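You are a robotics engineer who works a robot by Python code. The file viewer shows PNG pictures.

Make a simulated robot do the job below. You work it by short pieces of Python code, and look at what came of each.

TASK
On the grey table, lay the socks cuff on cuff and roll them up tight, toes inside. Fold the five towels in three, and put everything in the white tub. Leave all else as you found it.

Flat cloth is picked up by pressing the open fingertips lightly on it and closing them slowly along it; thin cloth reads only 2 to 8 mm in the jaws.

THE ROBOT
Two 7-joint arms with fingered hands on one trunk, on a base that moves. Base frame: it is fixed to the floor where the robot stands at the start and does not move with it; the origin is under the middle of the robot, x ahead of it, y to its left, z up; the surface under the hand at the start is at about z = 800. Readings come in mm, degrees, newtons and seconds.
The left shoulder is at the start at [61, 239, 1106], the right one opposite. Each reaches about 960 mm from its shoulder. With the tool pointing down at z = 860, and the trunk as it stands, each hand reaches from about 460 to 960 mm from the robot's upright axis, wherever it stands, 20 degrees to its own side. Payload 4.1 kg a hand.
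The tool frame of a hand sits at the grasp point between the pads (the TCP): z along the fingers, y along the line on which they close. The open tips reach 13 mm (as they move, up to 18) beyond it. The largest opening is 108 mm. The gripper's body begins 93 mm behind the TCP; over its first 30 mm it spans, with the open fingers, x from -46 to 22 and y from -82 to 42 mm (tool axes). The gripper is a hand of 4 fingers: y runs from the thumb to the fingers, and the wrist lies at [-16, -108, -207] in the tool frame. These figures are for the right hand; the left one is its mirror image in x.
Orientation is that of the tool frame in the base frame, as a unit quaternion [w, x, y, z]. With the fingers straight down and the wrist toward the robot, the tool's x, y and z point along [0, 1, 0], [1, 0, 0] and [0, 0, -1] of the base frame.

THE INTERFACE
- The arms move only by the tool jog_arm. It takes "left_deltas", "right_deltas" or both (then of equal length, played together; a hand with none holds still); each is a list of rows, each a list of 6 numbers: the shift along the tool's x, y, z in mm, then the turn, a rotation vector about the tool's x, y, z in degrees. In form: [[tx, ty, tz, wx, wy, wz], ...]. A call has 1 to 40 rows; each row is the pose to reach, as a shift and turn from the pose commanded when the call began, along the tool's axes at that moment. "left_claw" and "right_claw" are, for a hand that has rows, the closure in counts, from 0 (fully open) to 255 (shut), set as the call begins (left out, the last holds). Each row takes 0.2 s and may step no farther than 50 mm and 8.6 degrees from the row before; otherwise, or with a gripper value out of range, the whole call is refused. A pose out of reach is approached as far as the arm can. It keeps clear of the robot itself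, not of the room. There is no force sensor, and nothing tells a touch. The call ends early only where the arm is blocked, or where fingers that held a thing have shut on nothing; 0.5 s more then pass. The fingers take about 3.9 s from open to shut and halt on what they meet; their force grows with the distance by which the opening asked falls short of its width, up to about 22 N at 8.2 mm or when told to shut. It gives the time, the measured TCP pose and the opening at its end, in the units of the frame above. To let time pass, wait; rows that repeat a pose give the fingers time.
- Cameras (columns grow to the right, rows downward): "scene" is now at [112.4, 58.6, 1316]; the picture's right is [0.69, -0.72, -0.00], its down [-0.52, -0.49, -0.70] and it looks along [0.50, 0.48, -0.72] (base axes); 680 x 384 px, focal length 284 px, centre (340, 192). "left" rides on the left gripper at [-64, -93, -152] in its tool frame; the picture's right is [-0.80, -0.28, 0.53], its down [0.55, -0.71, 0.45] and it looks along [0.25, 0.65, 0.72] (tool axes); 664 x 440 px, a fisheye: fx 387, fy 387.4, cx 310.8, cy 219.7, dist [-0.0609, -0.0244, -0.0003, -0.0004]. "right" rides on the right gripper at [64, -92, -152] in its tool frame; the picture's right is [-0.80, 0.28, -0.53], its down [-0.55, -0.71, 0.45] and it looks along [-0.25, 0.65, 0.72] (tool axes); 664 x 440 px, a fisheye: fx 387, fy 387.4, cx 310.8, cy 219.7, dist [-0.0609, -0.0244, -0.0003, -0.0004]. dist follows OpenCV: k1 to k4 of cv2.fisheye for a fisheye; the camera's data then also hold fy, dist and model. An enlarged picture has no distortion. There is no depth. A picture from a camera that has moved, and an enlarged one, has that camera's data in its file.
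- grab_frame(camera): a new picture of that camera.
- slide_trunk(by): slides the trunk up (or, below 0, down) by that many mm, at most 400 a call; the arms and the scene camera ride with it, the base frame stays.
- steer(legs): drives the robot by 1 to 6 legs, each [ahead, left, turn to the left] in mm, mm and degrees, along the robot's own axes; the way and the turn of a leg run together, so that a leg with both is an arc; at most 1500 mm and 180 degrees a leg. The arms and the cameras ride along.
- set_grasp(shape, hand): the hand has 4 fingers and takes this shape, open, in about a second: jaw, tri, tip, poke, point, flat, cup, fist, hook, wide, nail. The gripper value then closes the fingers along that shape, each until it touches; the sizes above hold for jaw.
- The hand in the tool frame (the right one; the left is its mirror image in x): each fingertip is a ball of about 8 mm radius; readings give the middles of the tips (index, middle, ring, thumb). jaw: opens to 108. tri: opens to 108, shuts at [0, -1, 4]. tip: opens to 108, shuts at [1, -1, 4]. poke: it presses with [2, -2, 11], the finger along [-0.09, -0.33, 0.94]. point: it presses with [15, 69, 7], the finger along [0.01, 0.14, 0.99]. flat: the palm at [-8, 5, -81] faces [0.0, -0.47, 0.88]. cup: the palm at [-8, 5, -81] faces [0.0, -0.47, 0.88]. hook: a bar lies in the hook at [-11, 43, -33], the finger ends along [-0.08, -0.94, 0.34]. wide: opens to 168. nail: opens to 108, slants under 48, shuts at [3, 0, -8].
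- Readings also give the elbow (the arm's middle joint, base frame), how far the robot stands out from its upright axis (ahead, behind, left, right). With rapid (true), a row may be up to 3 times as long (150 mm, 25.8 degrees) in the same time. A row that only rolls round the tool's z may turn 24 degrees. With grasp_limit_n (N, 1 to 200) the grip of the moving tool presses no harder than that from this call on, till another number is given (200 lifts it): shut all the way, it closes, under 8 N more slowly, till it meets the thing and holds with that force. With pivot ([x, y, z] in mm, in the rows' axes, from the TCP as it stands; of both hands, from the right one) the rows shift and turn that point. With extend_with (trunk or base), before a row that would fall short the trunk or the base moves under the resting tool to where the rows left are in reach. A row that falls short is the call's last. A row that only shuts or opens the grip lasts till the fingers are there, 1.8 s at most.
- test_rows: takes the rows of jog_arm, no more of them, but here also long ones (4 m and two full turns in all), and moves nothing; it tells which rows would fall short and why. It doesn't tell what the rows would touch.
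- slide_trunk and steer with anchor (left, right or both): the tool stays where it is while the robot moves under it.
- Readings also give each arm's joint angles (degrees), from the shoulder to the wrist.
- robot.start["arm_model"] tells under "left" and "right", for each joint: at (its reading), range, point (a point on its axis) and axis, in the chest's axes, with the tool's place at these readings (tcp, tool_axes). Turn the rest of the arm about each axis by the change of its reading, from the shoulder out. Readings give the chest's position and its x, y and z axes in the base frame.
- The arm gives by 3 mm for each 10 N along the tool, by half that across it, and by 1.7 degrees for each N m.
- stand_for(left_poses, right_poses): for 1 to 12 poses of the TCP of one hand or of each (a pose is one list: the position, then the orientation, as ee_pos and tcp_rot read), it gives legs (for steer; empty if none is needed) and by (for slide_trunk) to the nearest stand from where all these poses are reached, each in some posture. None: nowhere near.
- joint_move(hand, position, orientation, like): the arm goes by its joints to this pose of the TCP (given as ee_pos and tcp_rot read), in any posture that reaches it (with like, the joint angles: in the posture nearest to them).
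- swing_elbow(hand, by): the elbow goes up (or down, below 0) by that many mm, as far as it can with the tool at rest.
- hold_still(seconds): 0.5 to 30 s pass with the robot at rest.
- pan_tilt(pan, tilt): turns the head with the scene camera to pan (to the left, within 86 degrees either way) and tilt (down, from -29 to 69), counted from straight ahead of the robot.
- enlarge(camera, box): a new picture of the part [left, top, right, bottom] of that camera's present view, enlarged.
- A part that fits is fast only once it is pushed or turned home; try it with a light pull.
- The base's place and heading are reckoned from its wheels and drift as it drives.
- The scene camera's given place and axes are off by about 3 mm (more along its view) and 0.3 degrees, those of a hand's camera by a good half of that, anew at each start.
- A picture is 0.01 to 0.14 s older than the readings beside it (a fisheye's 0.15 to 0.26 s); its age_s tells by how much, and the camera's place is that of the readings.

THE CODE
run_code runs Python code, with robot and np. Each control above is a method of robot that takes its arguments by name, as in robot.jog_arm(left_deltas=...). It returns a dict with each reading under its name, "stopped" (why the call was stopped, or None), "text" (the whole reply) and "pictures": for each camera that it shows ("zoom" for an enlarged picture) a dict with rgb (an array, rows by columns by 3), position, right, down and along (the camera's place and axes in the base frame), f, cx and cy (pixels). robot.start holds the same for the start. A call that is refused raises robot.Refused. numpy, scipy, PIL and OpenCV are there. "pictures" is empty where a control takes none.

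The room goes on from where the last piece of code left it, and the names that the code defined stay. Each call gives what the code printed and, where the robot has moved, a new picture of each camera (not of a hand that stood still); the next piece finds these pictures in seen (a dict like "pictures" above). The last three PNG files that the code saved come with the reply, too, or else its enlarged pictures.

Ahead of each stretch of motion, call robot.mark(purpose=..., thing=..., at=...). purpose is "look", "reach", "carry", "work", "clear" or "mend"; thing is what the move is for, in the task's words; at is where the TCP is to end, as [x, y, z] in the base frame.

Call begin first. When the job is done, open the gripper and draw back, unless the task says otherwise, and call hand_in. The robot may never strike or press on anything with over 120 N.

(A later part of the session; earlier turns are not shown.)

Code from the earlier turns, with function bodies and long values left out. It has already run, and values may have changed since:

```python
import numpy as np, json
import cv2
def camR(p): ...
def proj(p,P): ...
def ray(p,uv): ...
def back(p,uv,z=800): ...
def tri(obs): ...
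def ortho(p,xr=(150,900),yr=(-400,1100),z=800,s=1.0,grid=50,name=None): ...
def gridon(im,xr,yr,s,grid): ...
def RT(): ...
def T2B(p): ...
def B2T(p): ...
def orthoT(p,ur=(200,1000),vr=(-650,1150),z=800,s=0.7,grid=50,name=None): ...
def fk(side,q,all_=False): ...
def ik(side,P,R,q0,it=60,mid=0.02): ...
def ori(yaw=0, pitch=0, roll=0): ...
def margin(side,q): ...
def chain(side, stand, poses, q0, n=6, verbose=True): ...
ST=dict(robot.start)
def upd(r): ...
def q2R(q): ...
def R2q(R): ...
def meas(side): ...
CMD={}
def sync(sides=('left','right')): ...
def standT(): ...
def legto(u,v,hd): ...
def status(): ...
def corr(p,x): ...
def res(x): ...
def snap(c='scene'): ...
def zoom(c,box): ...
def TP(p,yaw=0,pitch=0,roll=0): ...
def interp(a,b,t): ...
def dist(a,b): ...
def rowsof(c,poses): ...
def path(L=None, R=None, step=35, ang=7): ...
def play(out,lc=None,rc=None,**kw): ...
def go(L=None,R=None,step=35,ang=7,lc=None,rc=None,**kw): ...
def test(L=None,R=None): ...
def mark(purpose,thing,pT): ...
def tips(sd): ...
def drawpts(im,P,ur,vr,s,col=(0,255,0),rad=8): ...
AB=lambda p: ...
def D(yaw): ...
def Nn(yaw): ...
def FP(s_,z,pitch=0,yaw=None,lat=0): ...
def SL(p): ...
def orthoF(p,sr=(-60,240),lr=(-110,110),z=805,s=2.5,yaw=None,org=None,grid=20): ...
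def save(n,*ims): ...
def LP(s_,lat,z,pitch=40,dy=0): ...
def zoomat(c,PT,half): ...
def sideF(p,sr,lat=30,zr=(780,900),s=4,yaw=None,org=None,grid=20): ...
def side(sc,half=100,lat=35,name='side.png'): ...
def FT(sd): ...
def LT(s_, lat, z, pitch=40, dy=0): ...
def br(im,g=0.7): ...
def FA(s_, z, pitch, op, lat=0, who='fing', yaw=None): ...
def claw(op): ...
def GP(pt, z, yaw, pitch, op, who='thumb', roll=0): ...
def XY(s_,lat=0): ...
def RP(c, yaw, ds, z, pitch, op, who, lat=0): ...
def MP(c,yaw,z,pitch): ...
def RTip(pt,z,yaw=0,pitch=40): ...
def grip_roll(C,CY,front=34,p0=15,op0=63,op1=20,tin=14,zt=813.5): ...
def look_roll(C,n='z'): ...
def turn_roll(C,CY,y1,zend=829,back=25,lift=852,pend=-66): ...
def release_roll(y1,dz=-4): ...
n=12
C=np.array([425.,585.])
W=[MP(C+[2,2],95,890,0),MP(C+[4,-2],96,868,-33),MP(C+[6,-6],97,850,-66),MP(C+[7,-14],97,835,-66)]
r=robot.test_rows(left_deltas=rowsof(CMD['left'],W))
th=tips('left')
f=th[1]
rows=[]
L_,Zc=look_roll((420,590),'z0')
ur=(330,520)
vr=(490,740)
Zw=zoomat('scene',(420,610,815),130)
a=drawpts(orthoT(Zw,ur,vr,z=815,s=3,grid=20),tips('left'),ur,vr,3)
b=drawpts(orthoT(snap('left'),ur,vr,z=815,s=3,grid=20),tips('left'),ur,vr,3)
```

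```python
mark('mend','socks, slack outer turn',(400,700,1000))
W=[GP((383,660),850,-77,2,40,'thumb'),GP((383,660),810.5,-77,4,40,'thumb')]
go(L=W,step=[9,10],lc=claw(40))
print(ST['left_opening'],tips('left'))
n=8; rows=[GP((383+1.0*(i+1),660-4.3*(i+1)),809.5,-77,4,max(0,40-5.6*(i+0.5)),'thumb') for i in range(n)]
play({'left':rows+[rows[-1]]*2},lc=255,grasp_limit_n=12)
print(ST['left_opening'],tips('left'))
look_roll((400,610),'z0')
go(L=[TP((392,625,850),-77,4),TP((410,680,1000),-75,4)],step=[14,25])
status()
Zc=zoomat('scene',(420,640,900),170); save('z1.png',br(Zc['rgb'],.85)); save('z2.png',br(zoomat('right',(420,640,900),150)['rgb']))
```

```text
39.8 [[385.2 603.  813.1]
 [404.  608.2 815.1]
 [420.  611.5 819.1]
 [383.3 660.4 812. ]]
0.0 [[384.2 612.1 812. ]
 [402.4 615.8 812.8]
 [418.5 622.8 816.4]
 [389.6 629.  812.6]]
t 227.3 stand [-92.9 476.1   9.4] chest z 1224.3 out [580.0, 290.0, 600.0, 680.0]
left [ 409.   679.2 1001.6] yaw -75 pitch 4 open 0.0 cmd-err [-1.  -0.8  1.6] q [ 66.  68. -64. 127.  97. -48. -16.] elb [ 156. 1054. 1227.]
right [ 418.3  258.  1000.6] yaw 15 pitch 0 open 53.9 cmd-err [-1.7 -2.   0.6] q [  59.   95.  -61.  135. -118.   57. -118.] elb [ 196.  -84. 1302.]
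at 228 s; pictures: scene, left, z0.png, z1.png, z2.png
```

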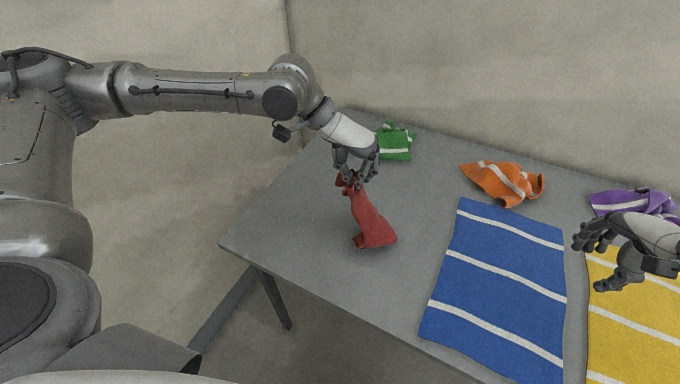

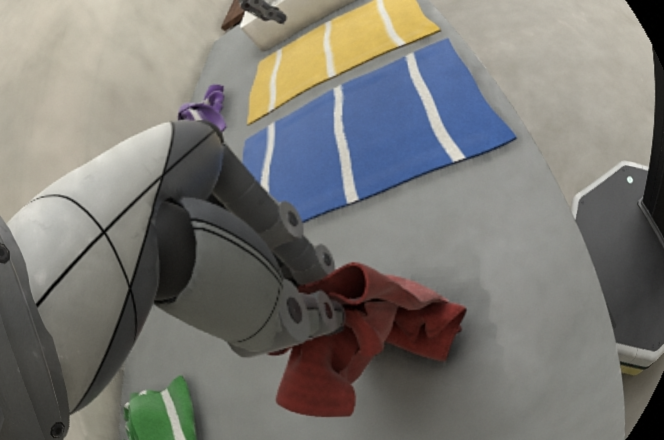

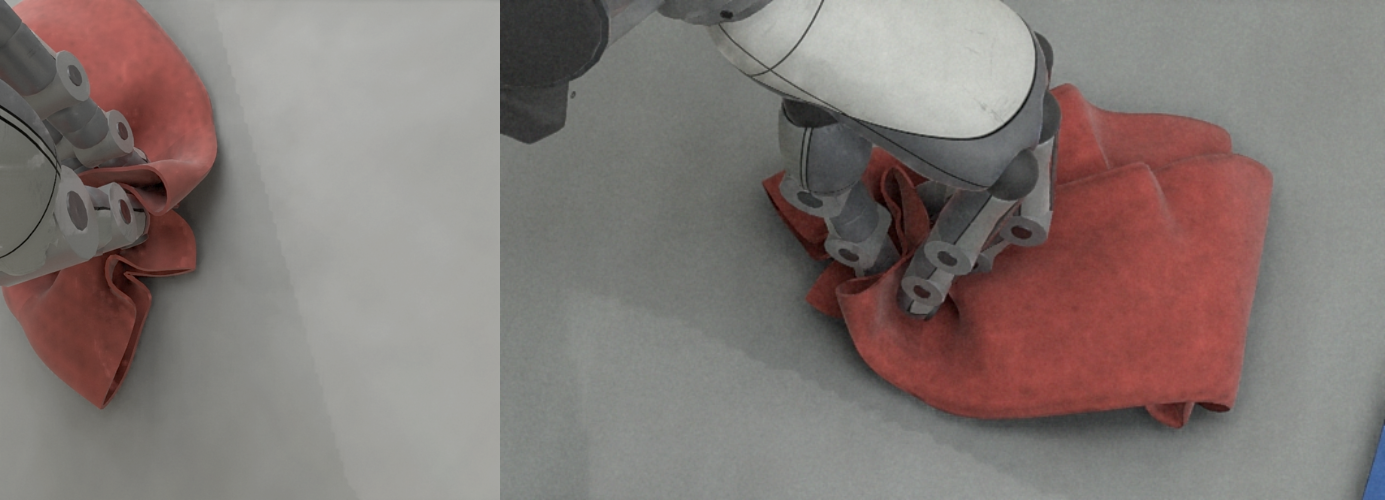

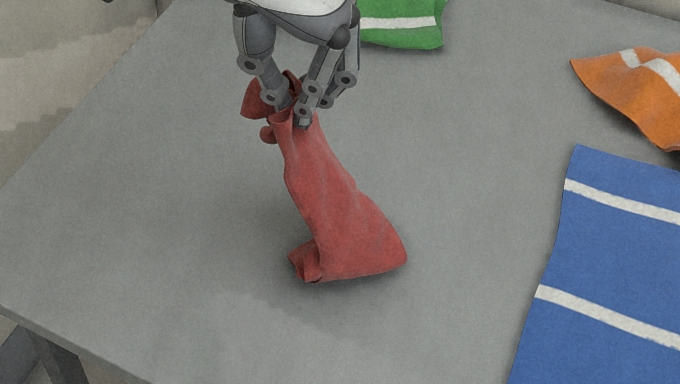

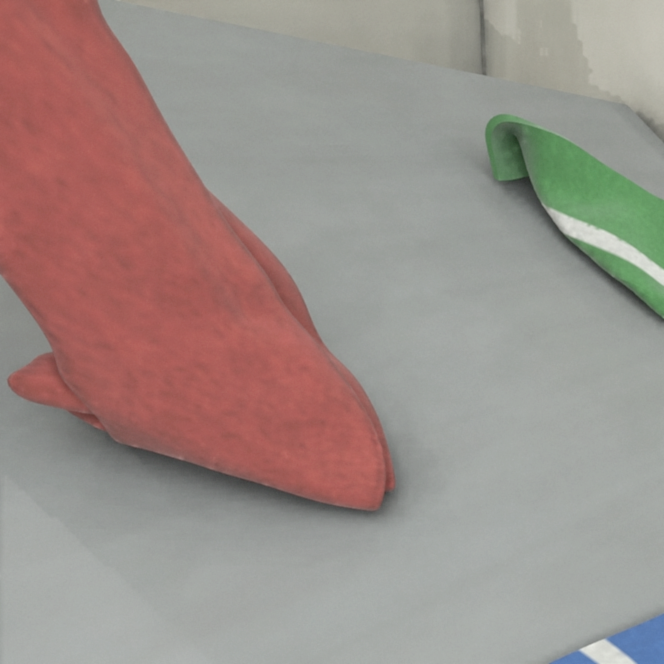

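```python
save('z1.png',br(zoomat('scene',(420,640,820),60)['rgb'],.7)); save('z2.png',br(zoom('left',[370,260,490,380])['rgb'],.6))
```

```text
at 228 s; pictures: z1.png, z2.png
```

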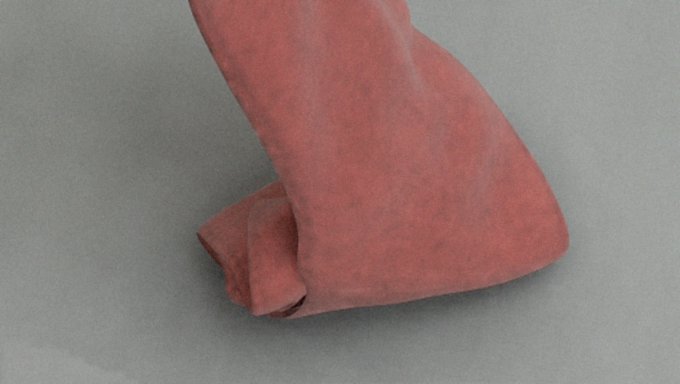

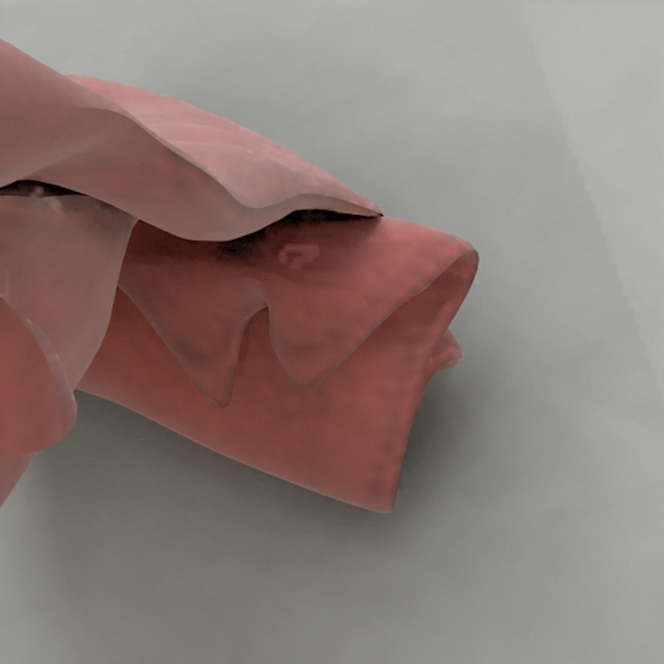

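```python
mark('mend','socks, lay the legs out',(445,530,822))
W=[TP((450,760,992),-70,4),TP((510,855,988),-65,4)]
r=robot.test_rows(left_deltas=rowsof(CMD['left'],W+[TP((505,760,975),-80,0),TP((480,650,910),-95,0),TP((462,570,835),-100,0),TP((452,525,822),-100,0)])); assert 'every row is in reach' in r['text'], r['text']
go(L=W,step=22)
status()
save('z1.png',br(zoomat('scene',(490,800,880),150)['rgb'],.8))
go(L=[TP((505,770,980),-80,0),TP((485,665,915),-95,0),TP((468,590,845),-100,0)],step=22)
status()
Zw=zoomat('scene',(480,700,815),190); save('z2.png',br(Zw['rgb'],.8))
orthoT(Zw,(350,620),(480,900),z=812,s=2.2,name='o1.png');
```

```text
t 230.8 stand [-92.8 476.1   9.4] chest z 1224.5 out [710.0, 290.0, 610.0, 680.0]
left [509.  854.6 989.2] yaw -65 pitch 4 open 0.0 cmd-err [-1.  -0.4  1.2] q [ 62.  70. -58.  98. 114. -56. -42.] elb [ 137. 1063. 1222.]
right [ 418.5  258.5 1000.6] yaw 15 pitch 0 open 53.9 cmd-err [-1.5 -1.5  0.6] q [  59.   95.  -61.  135. -119.   57. -118.] elb [ 196.  -84. 1303.]
t 235.1 stand [-92.9 476.1   9.4] chest z 1224.4 out [680.0, 290.0, 460.0, 680.0]
left [466.6 589.1 846.1] yaw -100 pitch -0 open 0.0 cmd-err [-1.4 -0.9  1.1] q [ 64.  39. -72.  98. 100. -57. -48.] elb [ 262.  933. 1127.]
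right [ 418.5  257.7 1000.4] yaw 15 pitch 0 open 53.9 cmd-err [-1.5 -2.3  0.4] q [  59.   95.  -61.  135. -119.   57. -118.] elb [ 196.  -84. 1303.]
at 236 s; pictures: scene, left, z1.png, z2.png, o1.png
```

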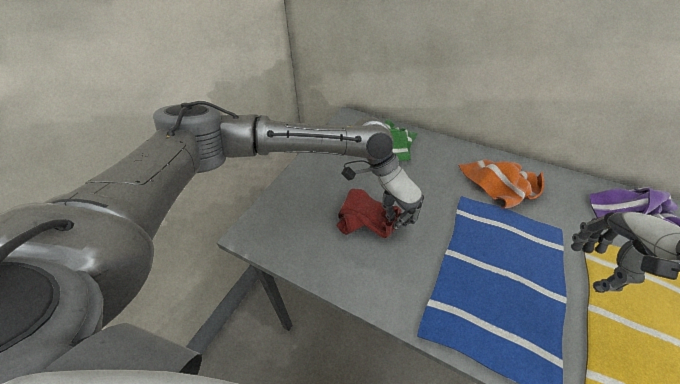

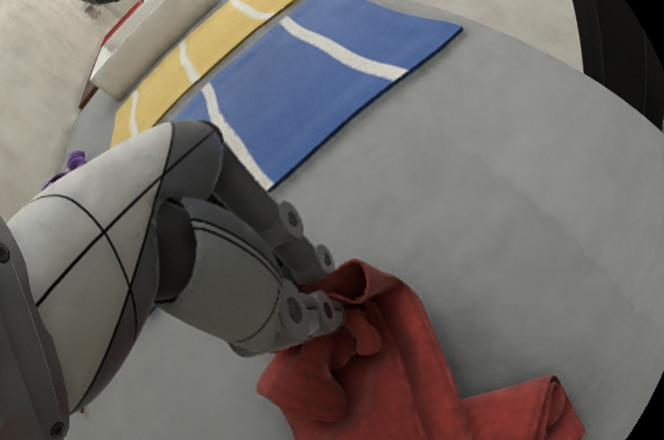

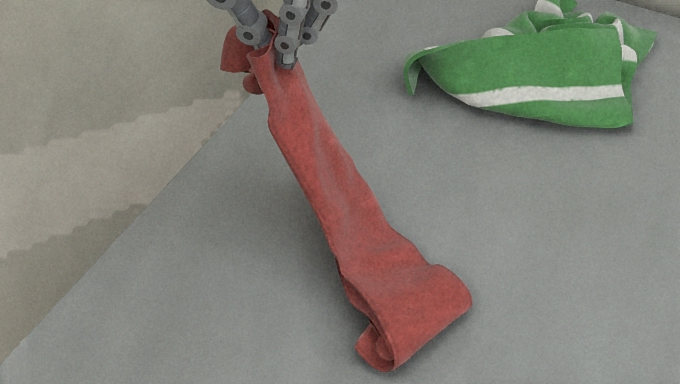

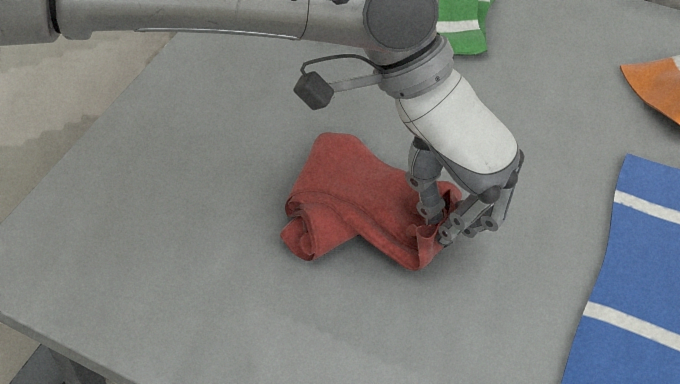

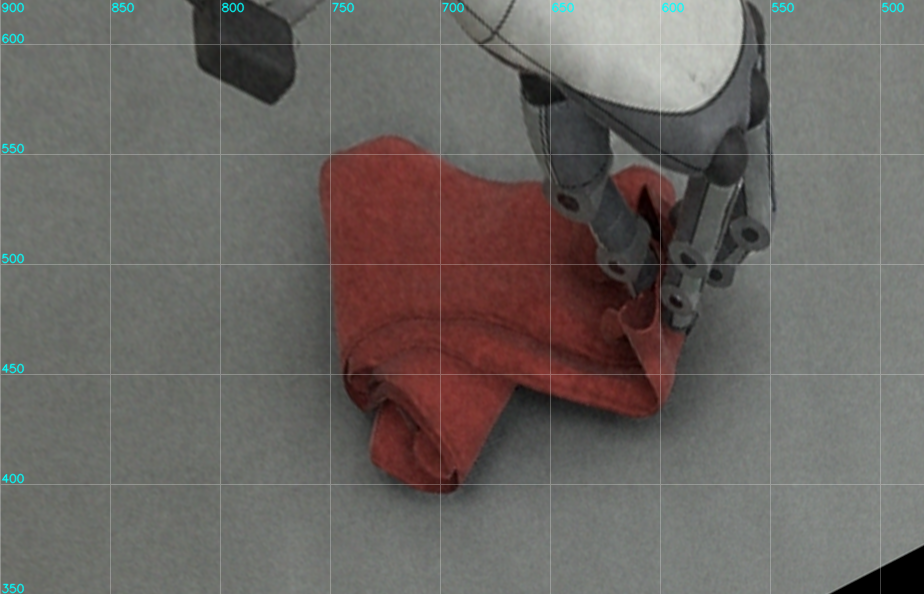

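```python
mark('mend','socks, lay the legs out',(470,660,1020))
go(L=[TP((468,610,920),-95,0),TP((470,655,1015),-92,0)],step=22)
status()
save('z1.png',br(zoomat('scene',(470,690,880),150)['rgb'],.8)); save('z2.png',br(zoom('left',[300,220,520,440])['rgb'],.6))
```

```text
t 238.1 stand [-92.8 476.1   9.4] chest z 1229.2 out [670.0, 290.0, 530.0, 680.0]
left [ 469.3  654.8 1016.7] yaw -92 pitch 0 open 0.0 cmd-err [-0.7 -0.2  1.7] q [ 72.  54. -62. 108. 110. -64. -38.] elb [ 231.  995. 1226.]
right [ 418.4  257.6 1000.5] yaw 15 pitch 0 open 53.9 cmd-err [-1.6 -2.4  0.5] q [  59.   94.  -62.  135. -119.   57. -118.] elb [ 199.  -84. 1306.]
at 239 s; pictures: scene, left, z1.png, z2.png
```

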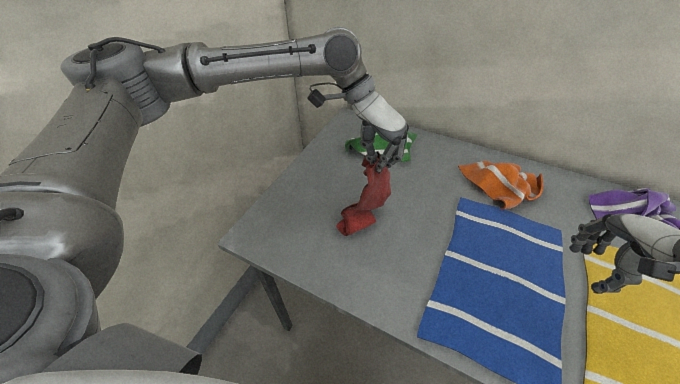

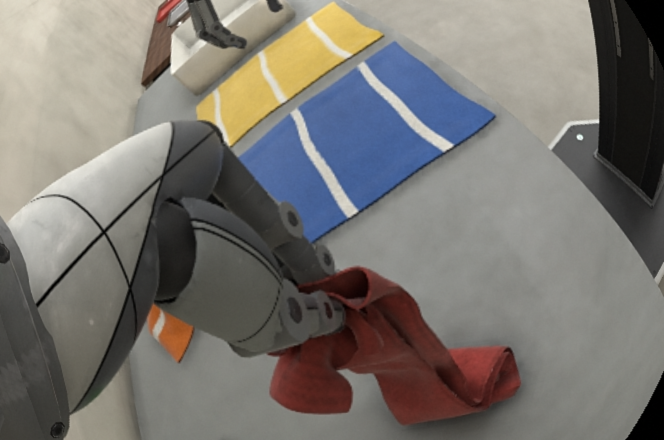

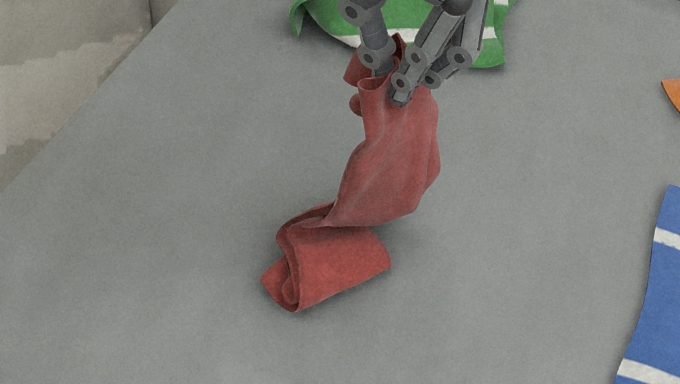

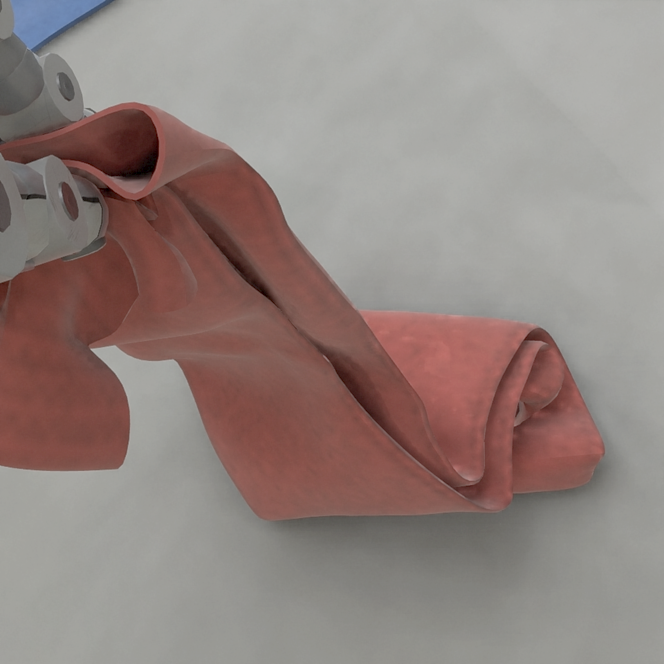

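```python
go(L=[TP((500,630,1055),-80,0),TP((550,590,1010),-70,0)],step=18)
status()
save('z1.png',br(zoomat('scene',(490,660,880),160)['rgb'],.8)); save('z2.png',br(zoom('left',[300,200,560,440])['rgb'],.6))
```

```text
t 241.0 stand [-92.9 476.1   9.4] chest z 1228.9 out [700.0, 290.0, 460.0, 680.0]
left [ 549.   589.7 1010.9] yaw -70 pitch -0 open 0.0 cmd-err [-1.  -0.3  0.9] q [ 77.  44. -69. 100.  93. -54. -11.] elb [ 278.  939. 1226.]
right [ 418.1  257.7 1000.5] yaw 15 pitch 0 open 53.9 cmd-err [-1.9 -2.3  0.5] q [  59.   94.  -62.  135. -119.   57. -118.] elb [ 198.  -84. 1306.]
at 241 s; pictures: scene, left, z1.png, z2.png
```

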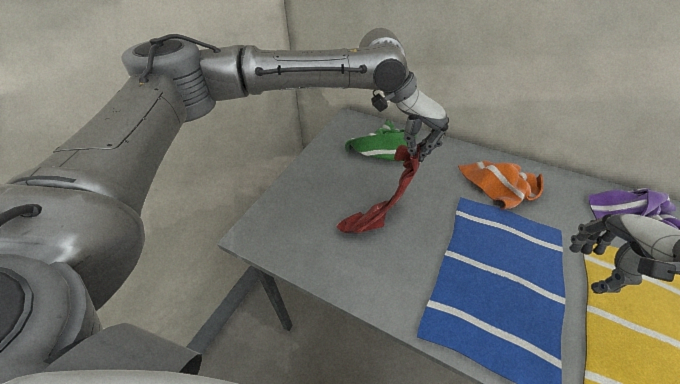

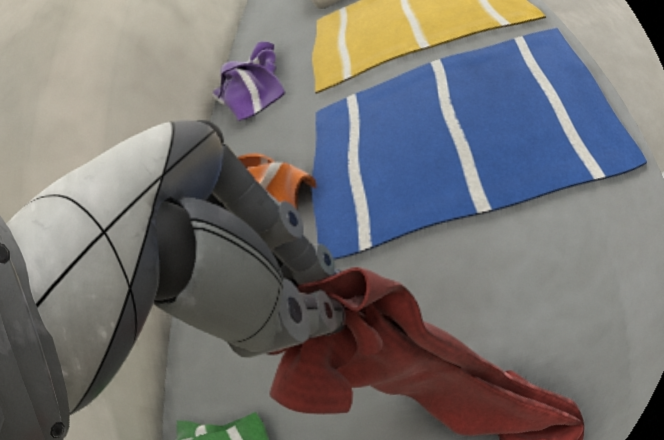

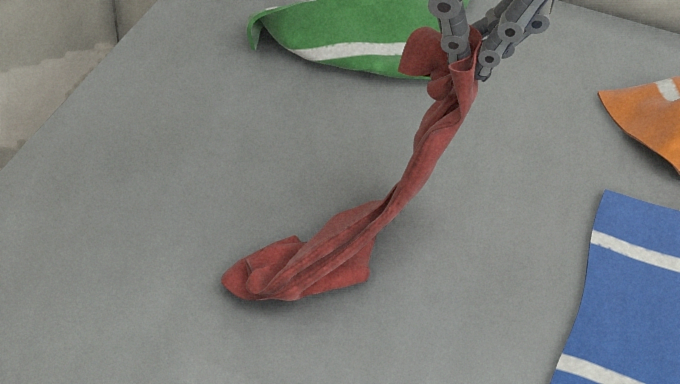

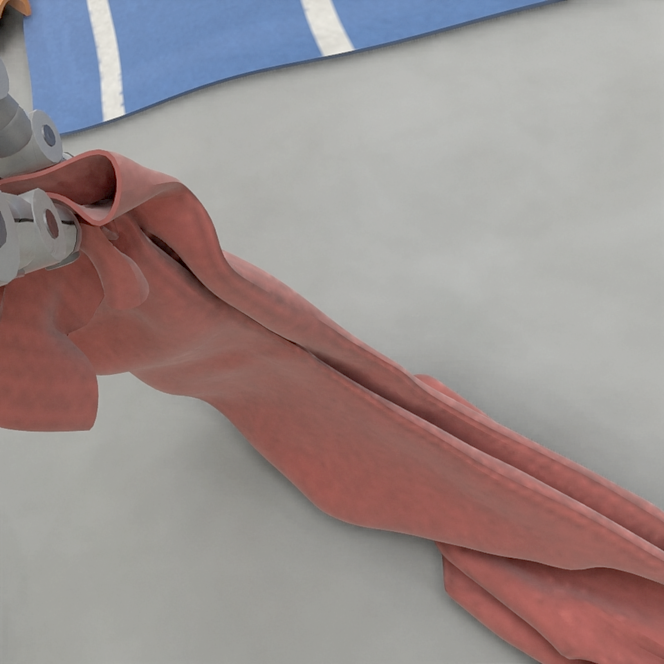

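```python
Zw=zoomat('scene',(450,690,820),75); save('z1.png',br(Zw['rgb'],.7))
save('z2.png',br(zoomat('right',(450,690,820),90)['rgb'],.7))
orthoT(Zw,(360,540),(580,800),z=815,s=3.5,grid=20,name='o1.png');
```

```text
at 241 s; pictures: z1.png, z2.png, o1.png
```

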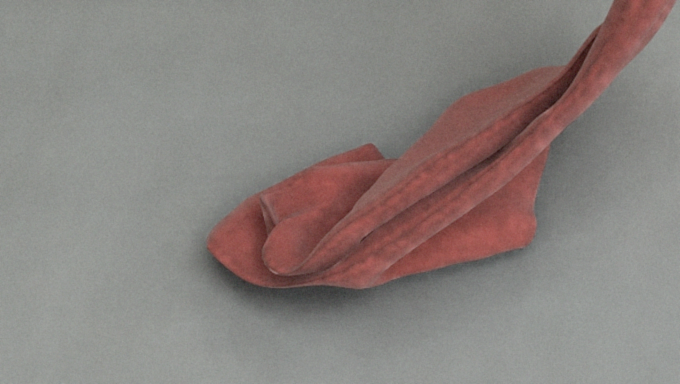

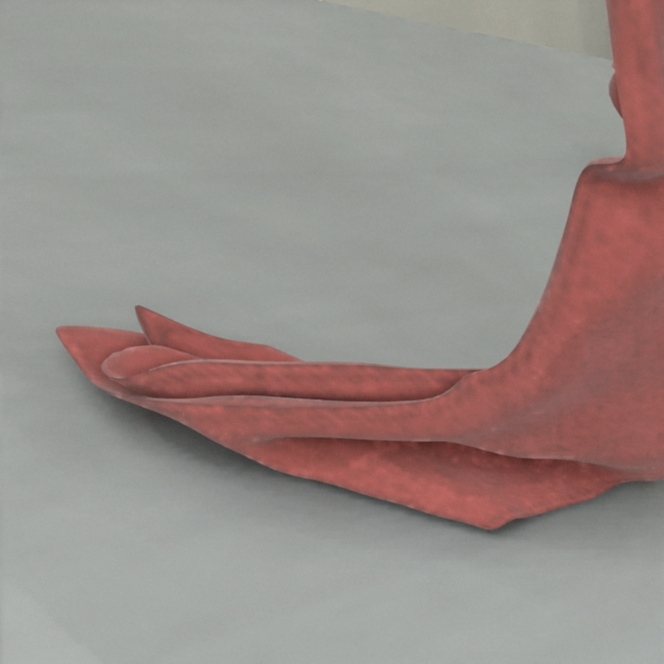

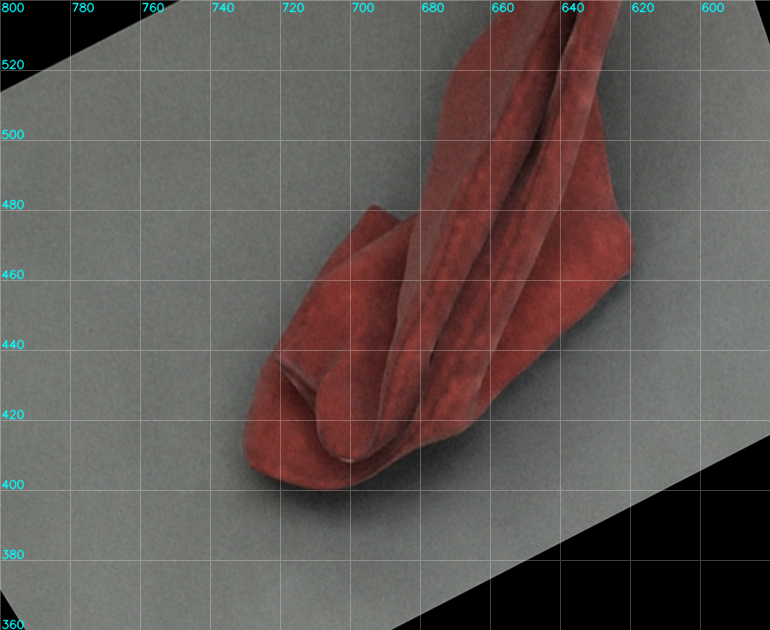

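```python
W=[TP((480,650,1100),-50,0),TP((420,640,1190),-10,10),TP((385,615,1215),20,15)]
r=test(L=W+[TP((420,650,1120),20,10),TP((520,705,980),12,5),TP((620,735,850),8,0),TP((645,738,822),8,0)])
if 'every row is in reach' in r['text']:
    mark('mend','socks, lay the pair out flat',(645,738,822))
    go(L=W,step=25,ang=6)
    status()
    save('z1.png',br(zoomat('scene',(385,615,980),220)['rgb'],.8)); save('z2.png',br(zoomat('right',(385,615,900),150)['rgb'],.7))
```

```text
left hand would fall short: row 3, 4 (row 3: joint 4, 6 at its end (1 is at the shoulder); short by 37.0 mm and 22.0 degrees; another posture of the arm reaches the last pose; with extend_with the robot looks for a place from which the rows are in reach)
left fingertips at the last pose, as now bent (base frame): [[423.0, 880.0, 819.0], [415.0, 897.0, 820.0], [406.0, 912.0, 824.0], [407.0, 882.0, 820.0]]
at 241 s; pictures: scene
```

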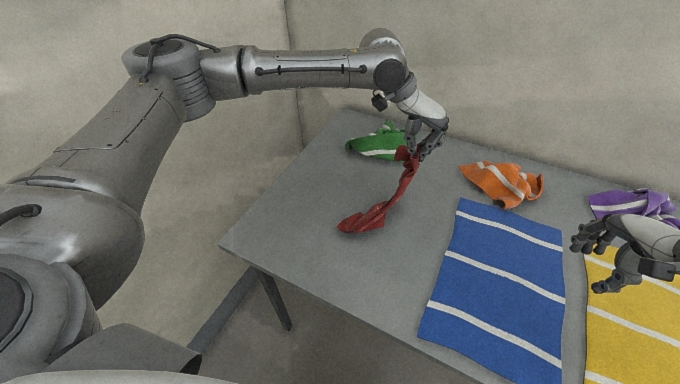

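```python
for W in ([TP((480,650,1100),-55,0),TP((430,640,1190),-25,15),TP((410,640,1205),-5,22)],[TP((480,650,1100),-55,0),TP((440,660,1190),-25,15),TP((430,670,1205),-10,15)]):
    r=test(L=W+[TP((440,660,1100),0,15),TP((530,705,970),5,5),TP((620,735,850),8,0),TP((645,738,822),8,0)])
    if 'every row is in reach' in r['text']:
        mark('mend','socks, lay the pair out flat',(645,738,822))
        go(L=W,step=25,ang=6)
        status()
        save('z1.png',br(zoomat('scene',(410,640,980),220)['rgb'],.8)); save('z2.png',br(zoomat('right',(410,640,900),150)['rgb'],.7))
        break
```

```text
left hand would fall short: row 3, 4 (row 3: joint 3, 4 at its end (1 is at the shoulder); short by 9.0 mm and 7.0 degrees; another posture of the arm reaches the last pose; with extend_with the robot looks for a place from which the rows are in reach)
left fingertips at the last pose, as now bent (base frame): [[423.0, 880.0, 819.0], [415.0, 897.0, 820.0], [406.0, 912.0, 824.0], [407.0, 882.0, 820.0]]
every row is in reach
left fingertips at the last pose, as now bent (base frame): [[423.0, 880.0, 819.0], [415.0, 897.0, 820.0], [406.0, 912.0, 824.0], [407.0, 882.0, 820.0]]
t 245.0 stand [-92.8 476.1   9.4] chest z 1228.4 out [590.0, 290.0, 570.0, 680.0]
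left [ 428.6  668.9 1206.5] yaw -10 pitch 15 open 0.0 cmd-err [-1.4 -1.1  1.5] q [ 76.  64. -51. 144.  56. -85.  77.] elb [ 190. 1029. 1279.]
right [ 418.1  258.  1000.7] yaw 15 pitch 0 open 53.9 cmd-err [-1.9 -2.   0.7] q [  59.   94.  -62.  135. -119.   57. -118.] elb [ 199.  -84. 1305.]
at 246 s; pictures: scene, left, z1.png, z2.png
```

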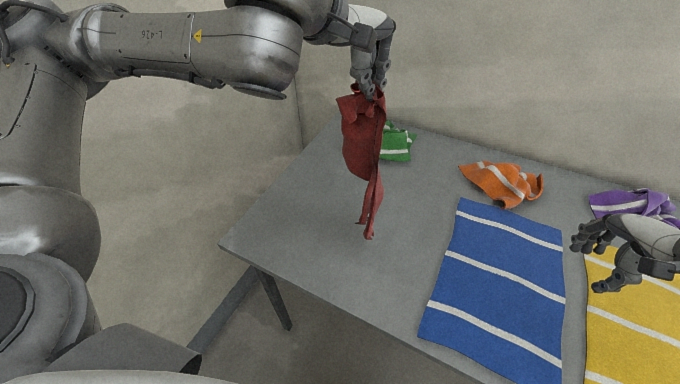

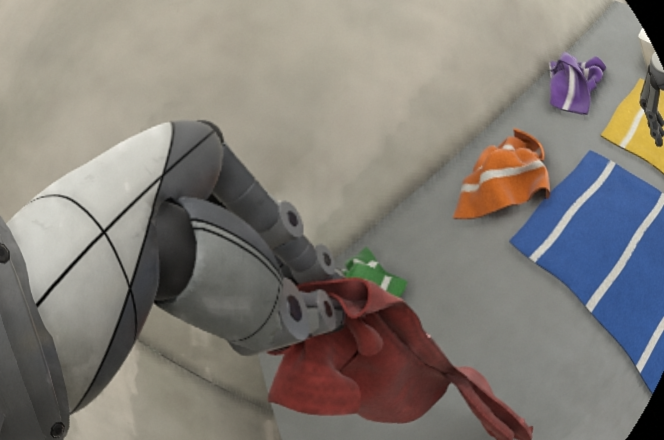

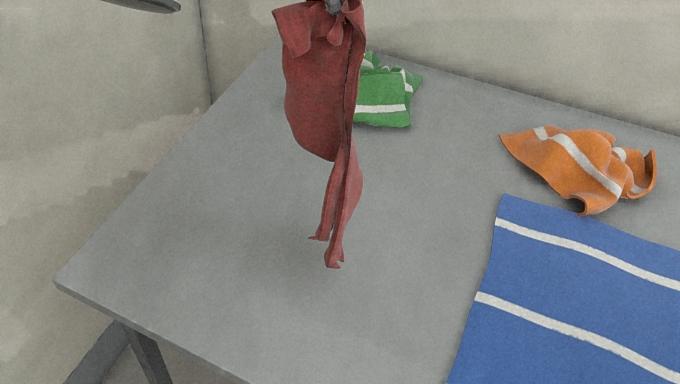

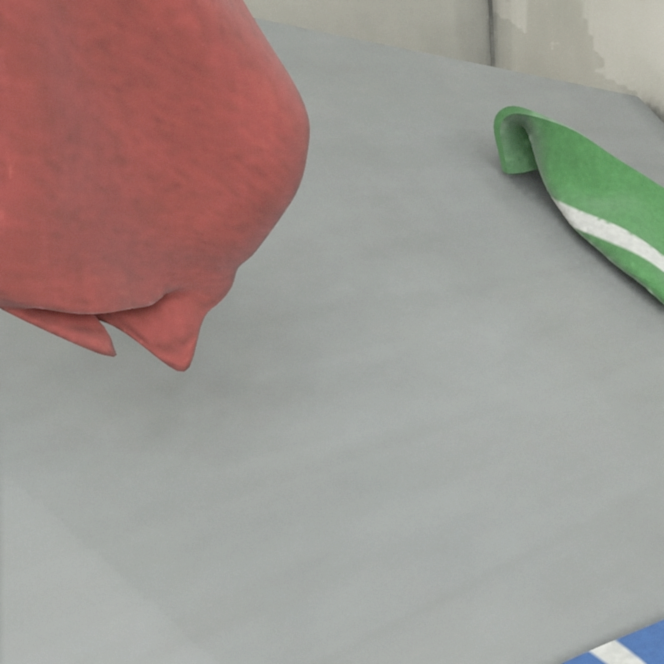

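```python
Za=zoomat('scene',(430,655,870),80); Zb=zoomat('right',(430,655,870),80); Zl=zoom('left',[420,340,560,440])
save('z1.png',br(Za['rgb'],.7)); save('z2.png',br(Zb['rgb'],.7),br(Zl['rgb'],.6))
```

```text
at 246 s; pictures: z1.png, z2.png
```

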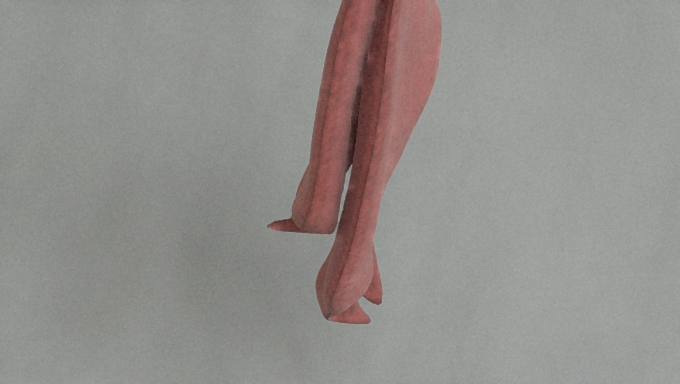

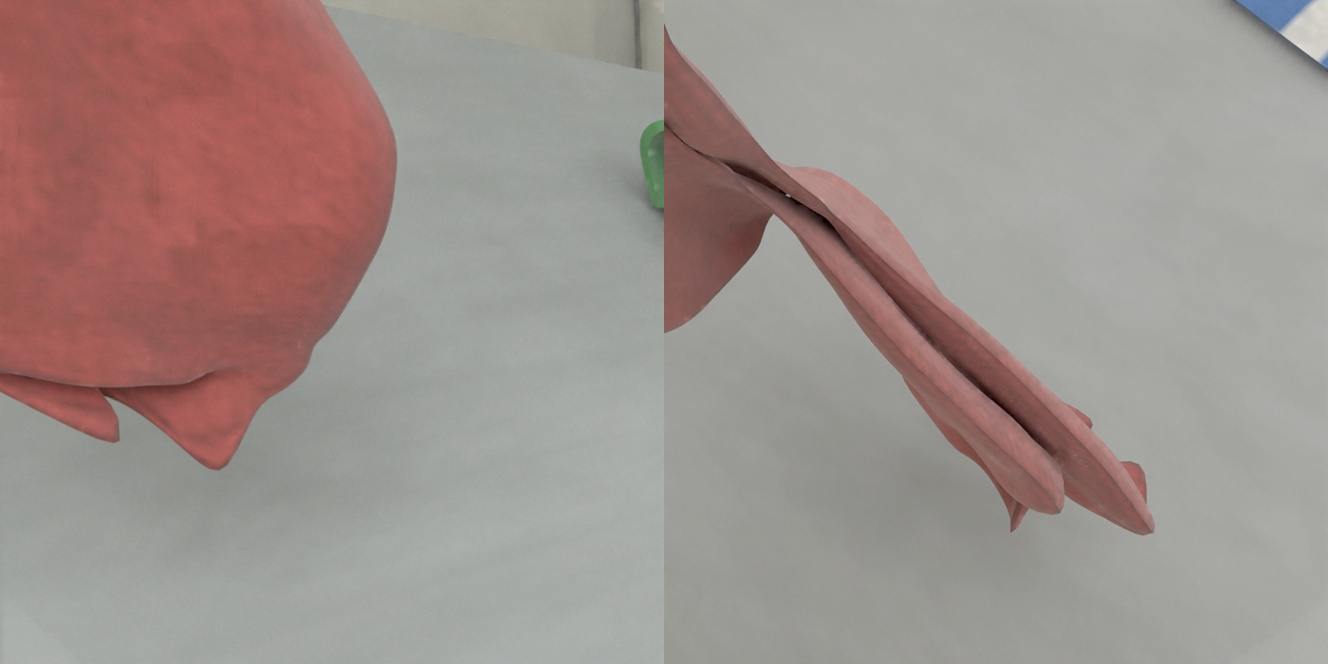

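```python
for o in ([(Za,(381,303)),(Zb,(218,468))],[(Za,(370,321)),(Zb,(118,440))],[(Za,(267,226)),(Zl,(1012-664,531))]):
    X,e=tri(o); print(B2T(X),np.round(e,1))
W=[TP((395,560,1190),-32,12),TP((392,555,1140),-35,10),TP((415,610,1080),-38,8),TP((440,680,1010),-45,6),TP((432,750,935),-58,4),TP((405,820,865),-65,2),TP((385,868,826),-65,2)]
test(L=W);
```

```text
[400.7 623.6 851.8] [0.2 0.2]
[382.7 621.8 865.7] [0.5 0.5]
[376.5 664.3 908.6] [0.5 0.5]
every row is in reach
left fingertips at the last pose, as now bent (base frame): [[126.0, 931.0, 822.0], [140.0, 944.0, 823.0], [151.0, 957.0, 827.0], [123.0, 946.0, 823.0]]
at 246 s; pictures: scene
```

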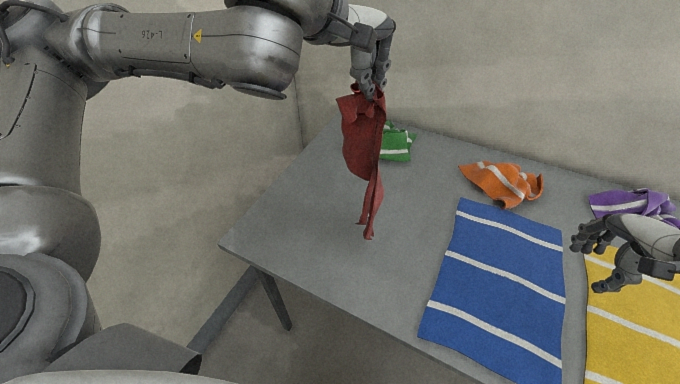

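```python
mark('mend','socks, lay the pair out flat',(385,872,826))
go(L=[TP((425,570,1185),-30,12),TP((428,572,1145),-33,10),TP((448,625,1085),-36,8),TP((470,700,1010),-42,6)],step=[30,18,22,22],ang=6)
save('z0.png',br(zoomat('scene',(440,620,860),200)['rgb'],.8))
go(L=[TP((455,770,935),-56,4),TP((418,835,865),-65,2),TP((392,875,828),-65,2)],step=20,ang=6)
status()
Zw=zoomat('scene',(430,700,815),230); save('z1.png',br(Zw['rgb'],.8))
orthoT(Zw,(300,560),(470,950),z=806,s=2.4,name='o1.png');
```

```text
t 254.2 stand [-92.8 476.1   9.4] chest z 1228.0 out [600.0, 290.0, 650.0, 680.0]
left [390.9 874.6 829.1] yaw -65 pitch 2 open 0.0 cmd-err [-1.1 -0.4  1.1] q [ 42.  75. -62. 111. 102. -40. -46.] elb [  56. 1090. 1173.]
right [ 418.5  258.5 1000.6] yaw 15 pitch 0 open 53.9 cmd-err [-1.5 -1.5  0.6] q [  59.   94.  -62.  135. -119.   57. -118.] elb [ 199.  -84. 1305.]
at 254 s; pictures: scene, left, z0.png, z1.png, o1.png
```

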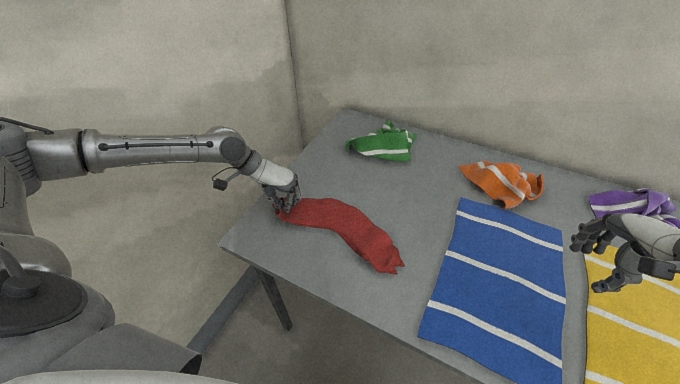

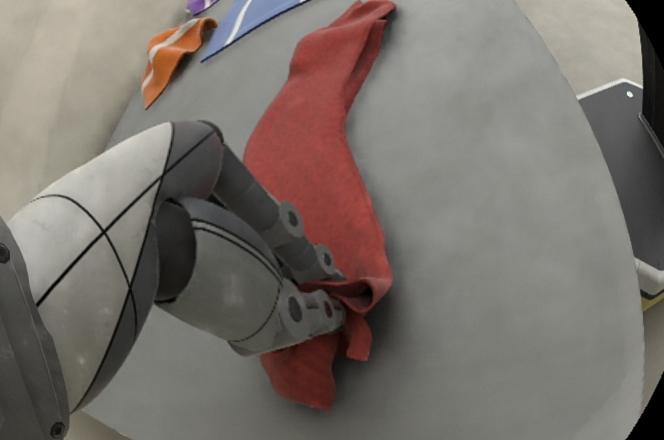

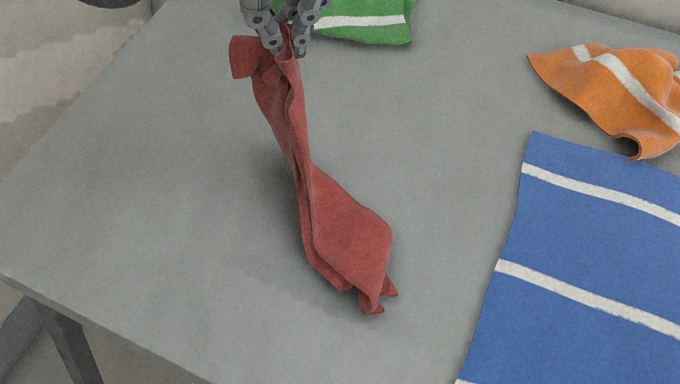

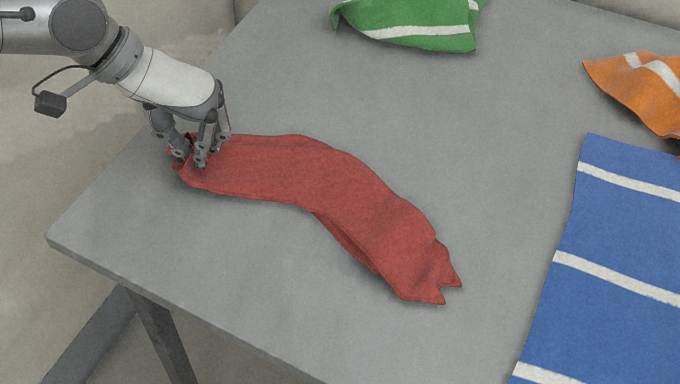

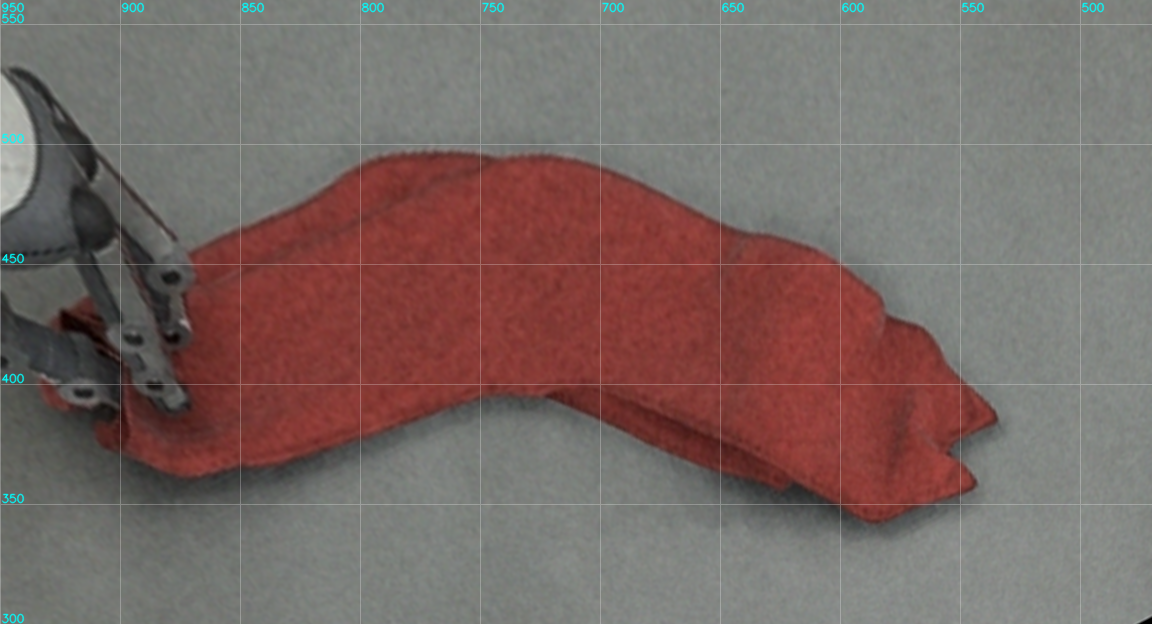

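```python
import inspect
status()
p=snap('scene')
pl=snap('left')
```

```text
t 254.2 stand [-92.8 476.1   9.4] chest z 1228.0 out [600.0, 290.0, 650.0, 680.0]
left [390.9 874.6 829.1] yaw -65 pitch 2 open 0.0 cmd-err [-1.1 -0.4  1.1] q [ 42.  75. -62. 111. 102. -40. -46.] elb [  56. 1090. 1173.]
right [ 418.5  258.5 1000.6] yaw 15 pitch 0 open 53.9 cmd-err [-1.5 -1.5  0.6] q [  59.   94.  -62.  135. -119.   57. -118.] elb [ 199.  -84. 1305.]
at 254 s; pictures: none, as the robot has not moved
```

```python
Z=zoomat('scene',(420,700,805),260)
im=orthoT(Z,(280,600),(480,960),803,2.0,50)
save('a.png',im)
save('b.png',p['rgb'],pl['rgb'])
save('c.png',Z['rgb'])
print(tips('left'))
```

```text
[[384.2 866.9 824. ]
 [401.3 875.9 825.1]
 [415.5 885.1 828.7]
 [385.7 883.5 824.7]]
at 254 s; pictures: a.png, b.png, c.png
```

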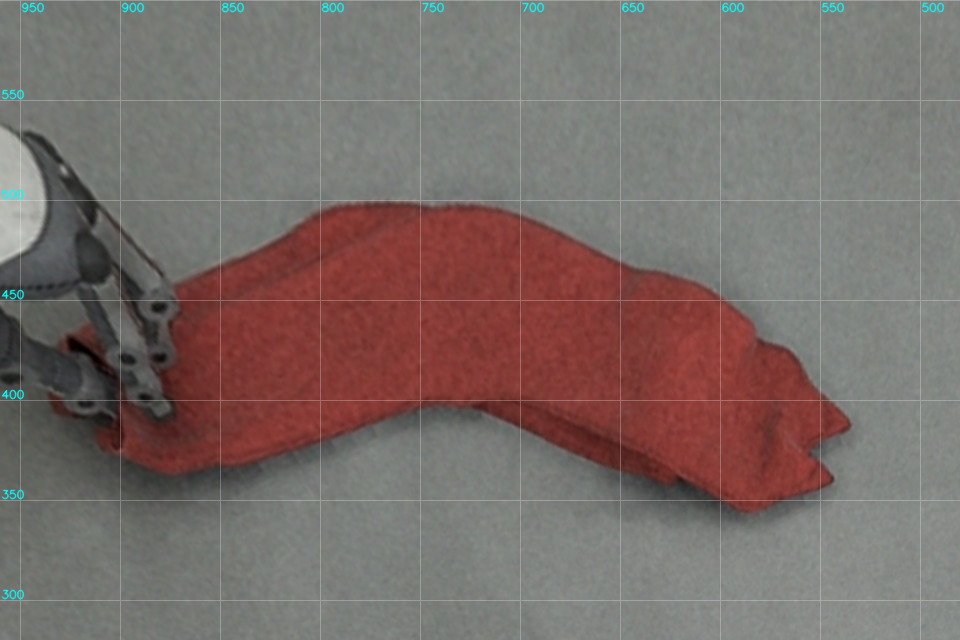

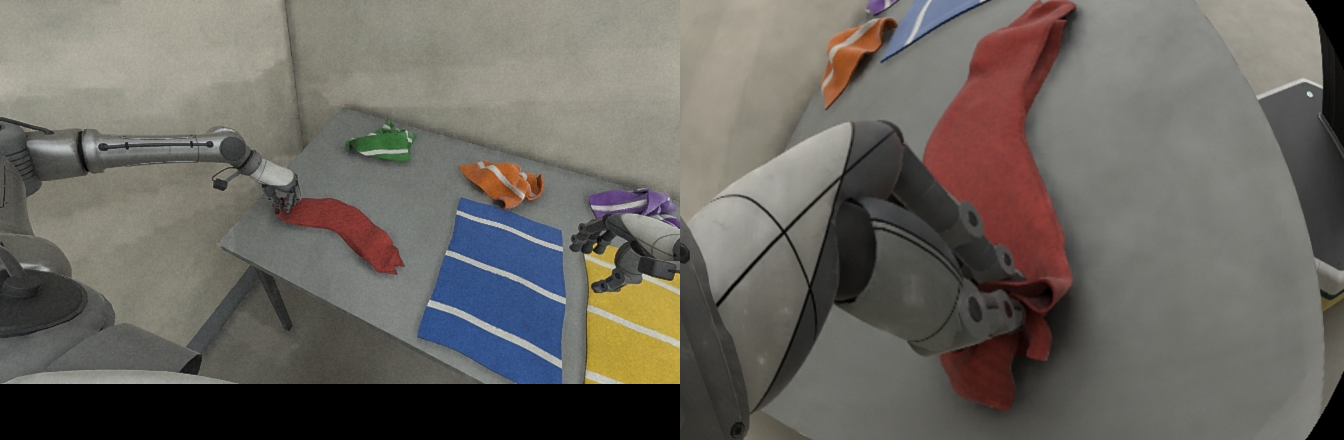

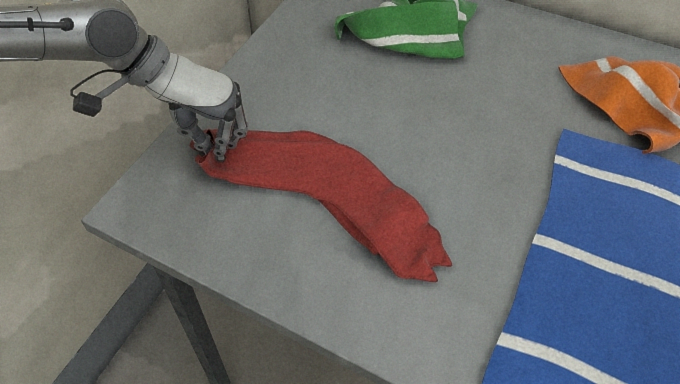

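```python
A=zoom('left',[230,230,430,430]); B=zoomat('scene',(395,880,815),70)
save('a.png',cv2.resize(br(A['rgb'],.7),(700,700)))
save('b.png',cv2.resize(br(B['rgb'],.7),None,fx=1.6,fy=1.6))
B2=zoomat('scene',(390,590,805),80)
save('c.png',cv2.resize(br(B2['rgb'],.7),None,fx=1.6,fy=1.6))
```

```text
at 254 s; pictures: a.png, b.png, c.png
```

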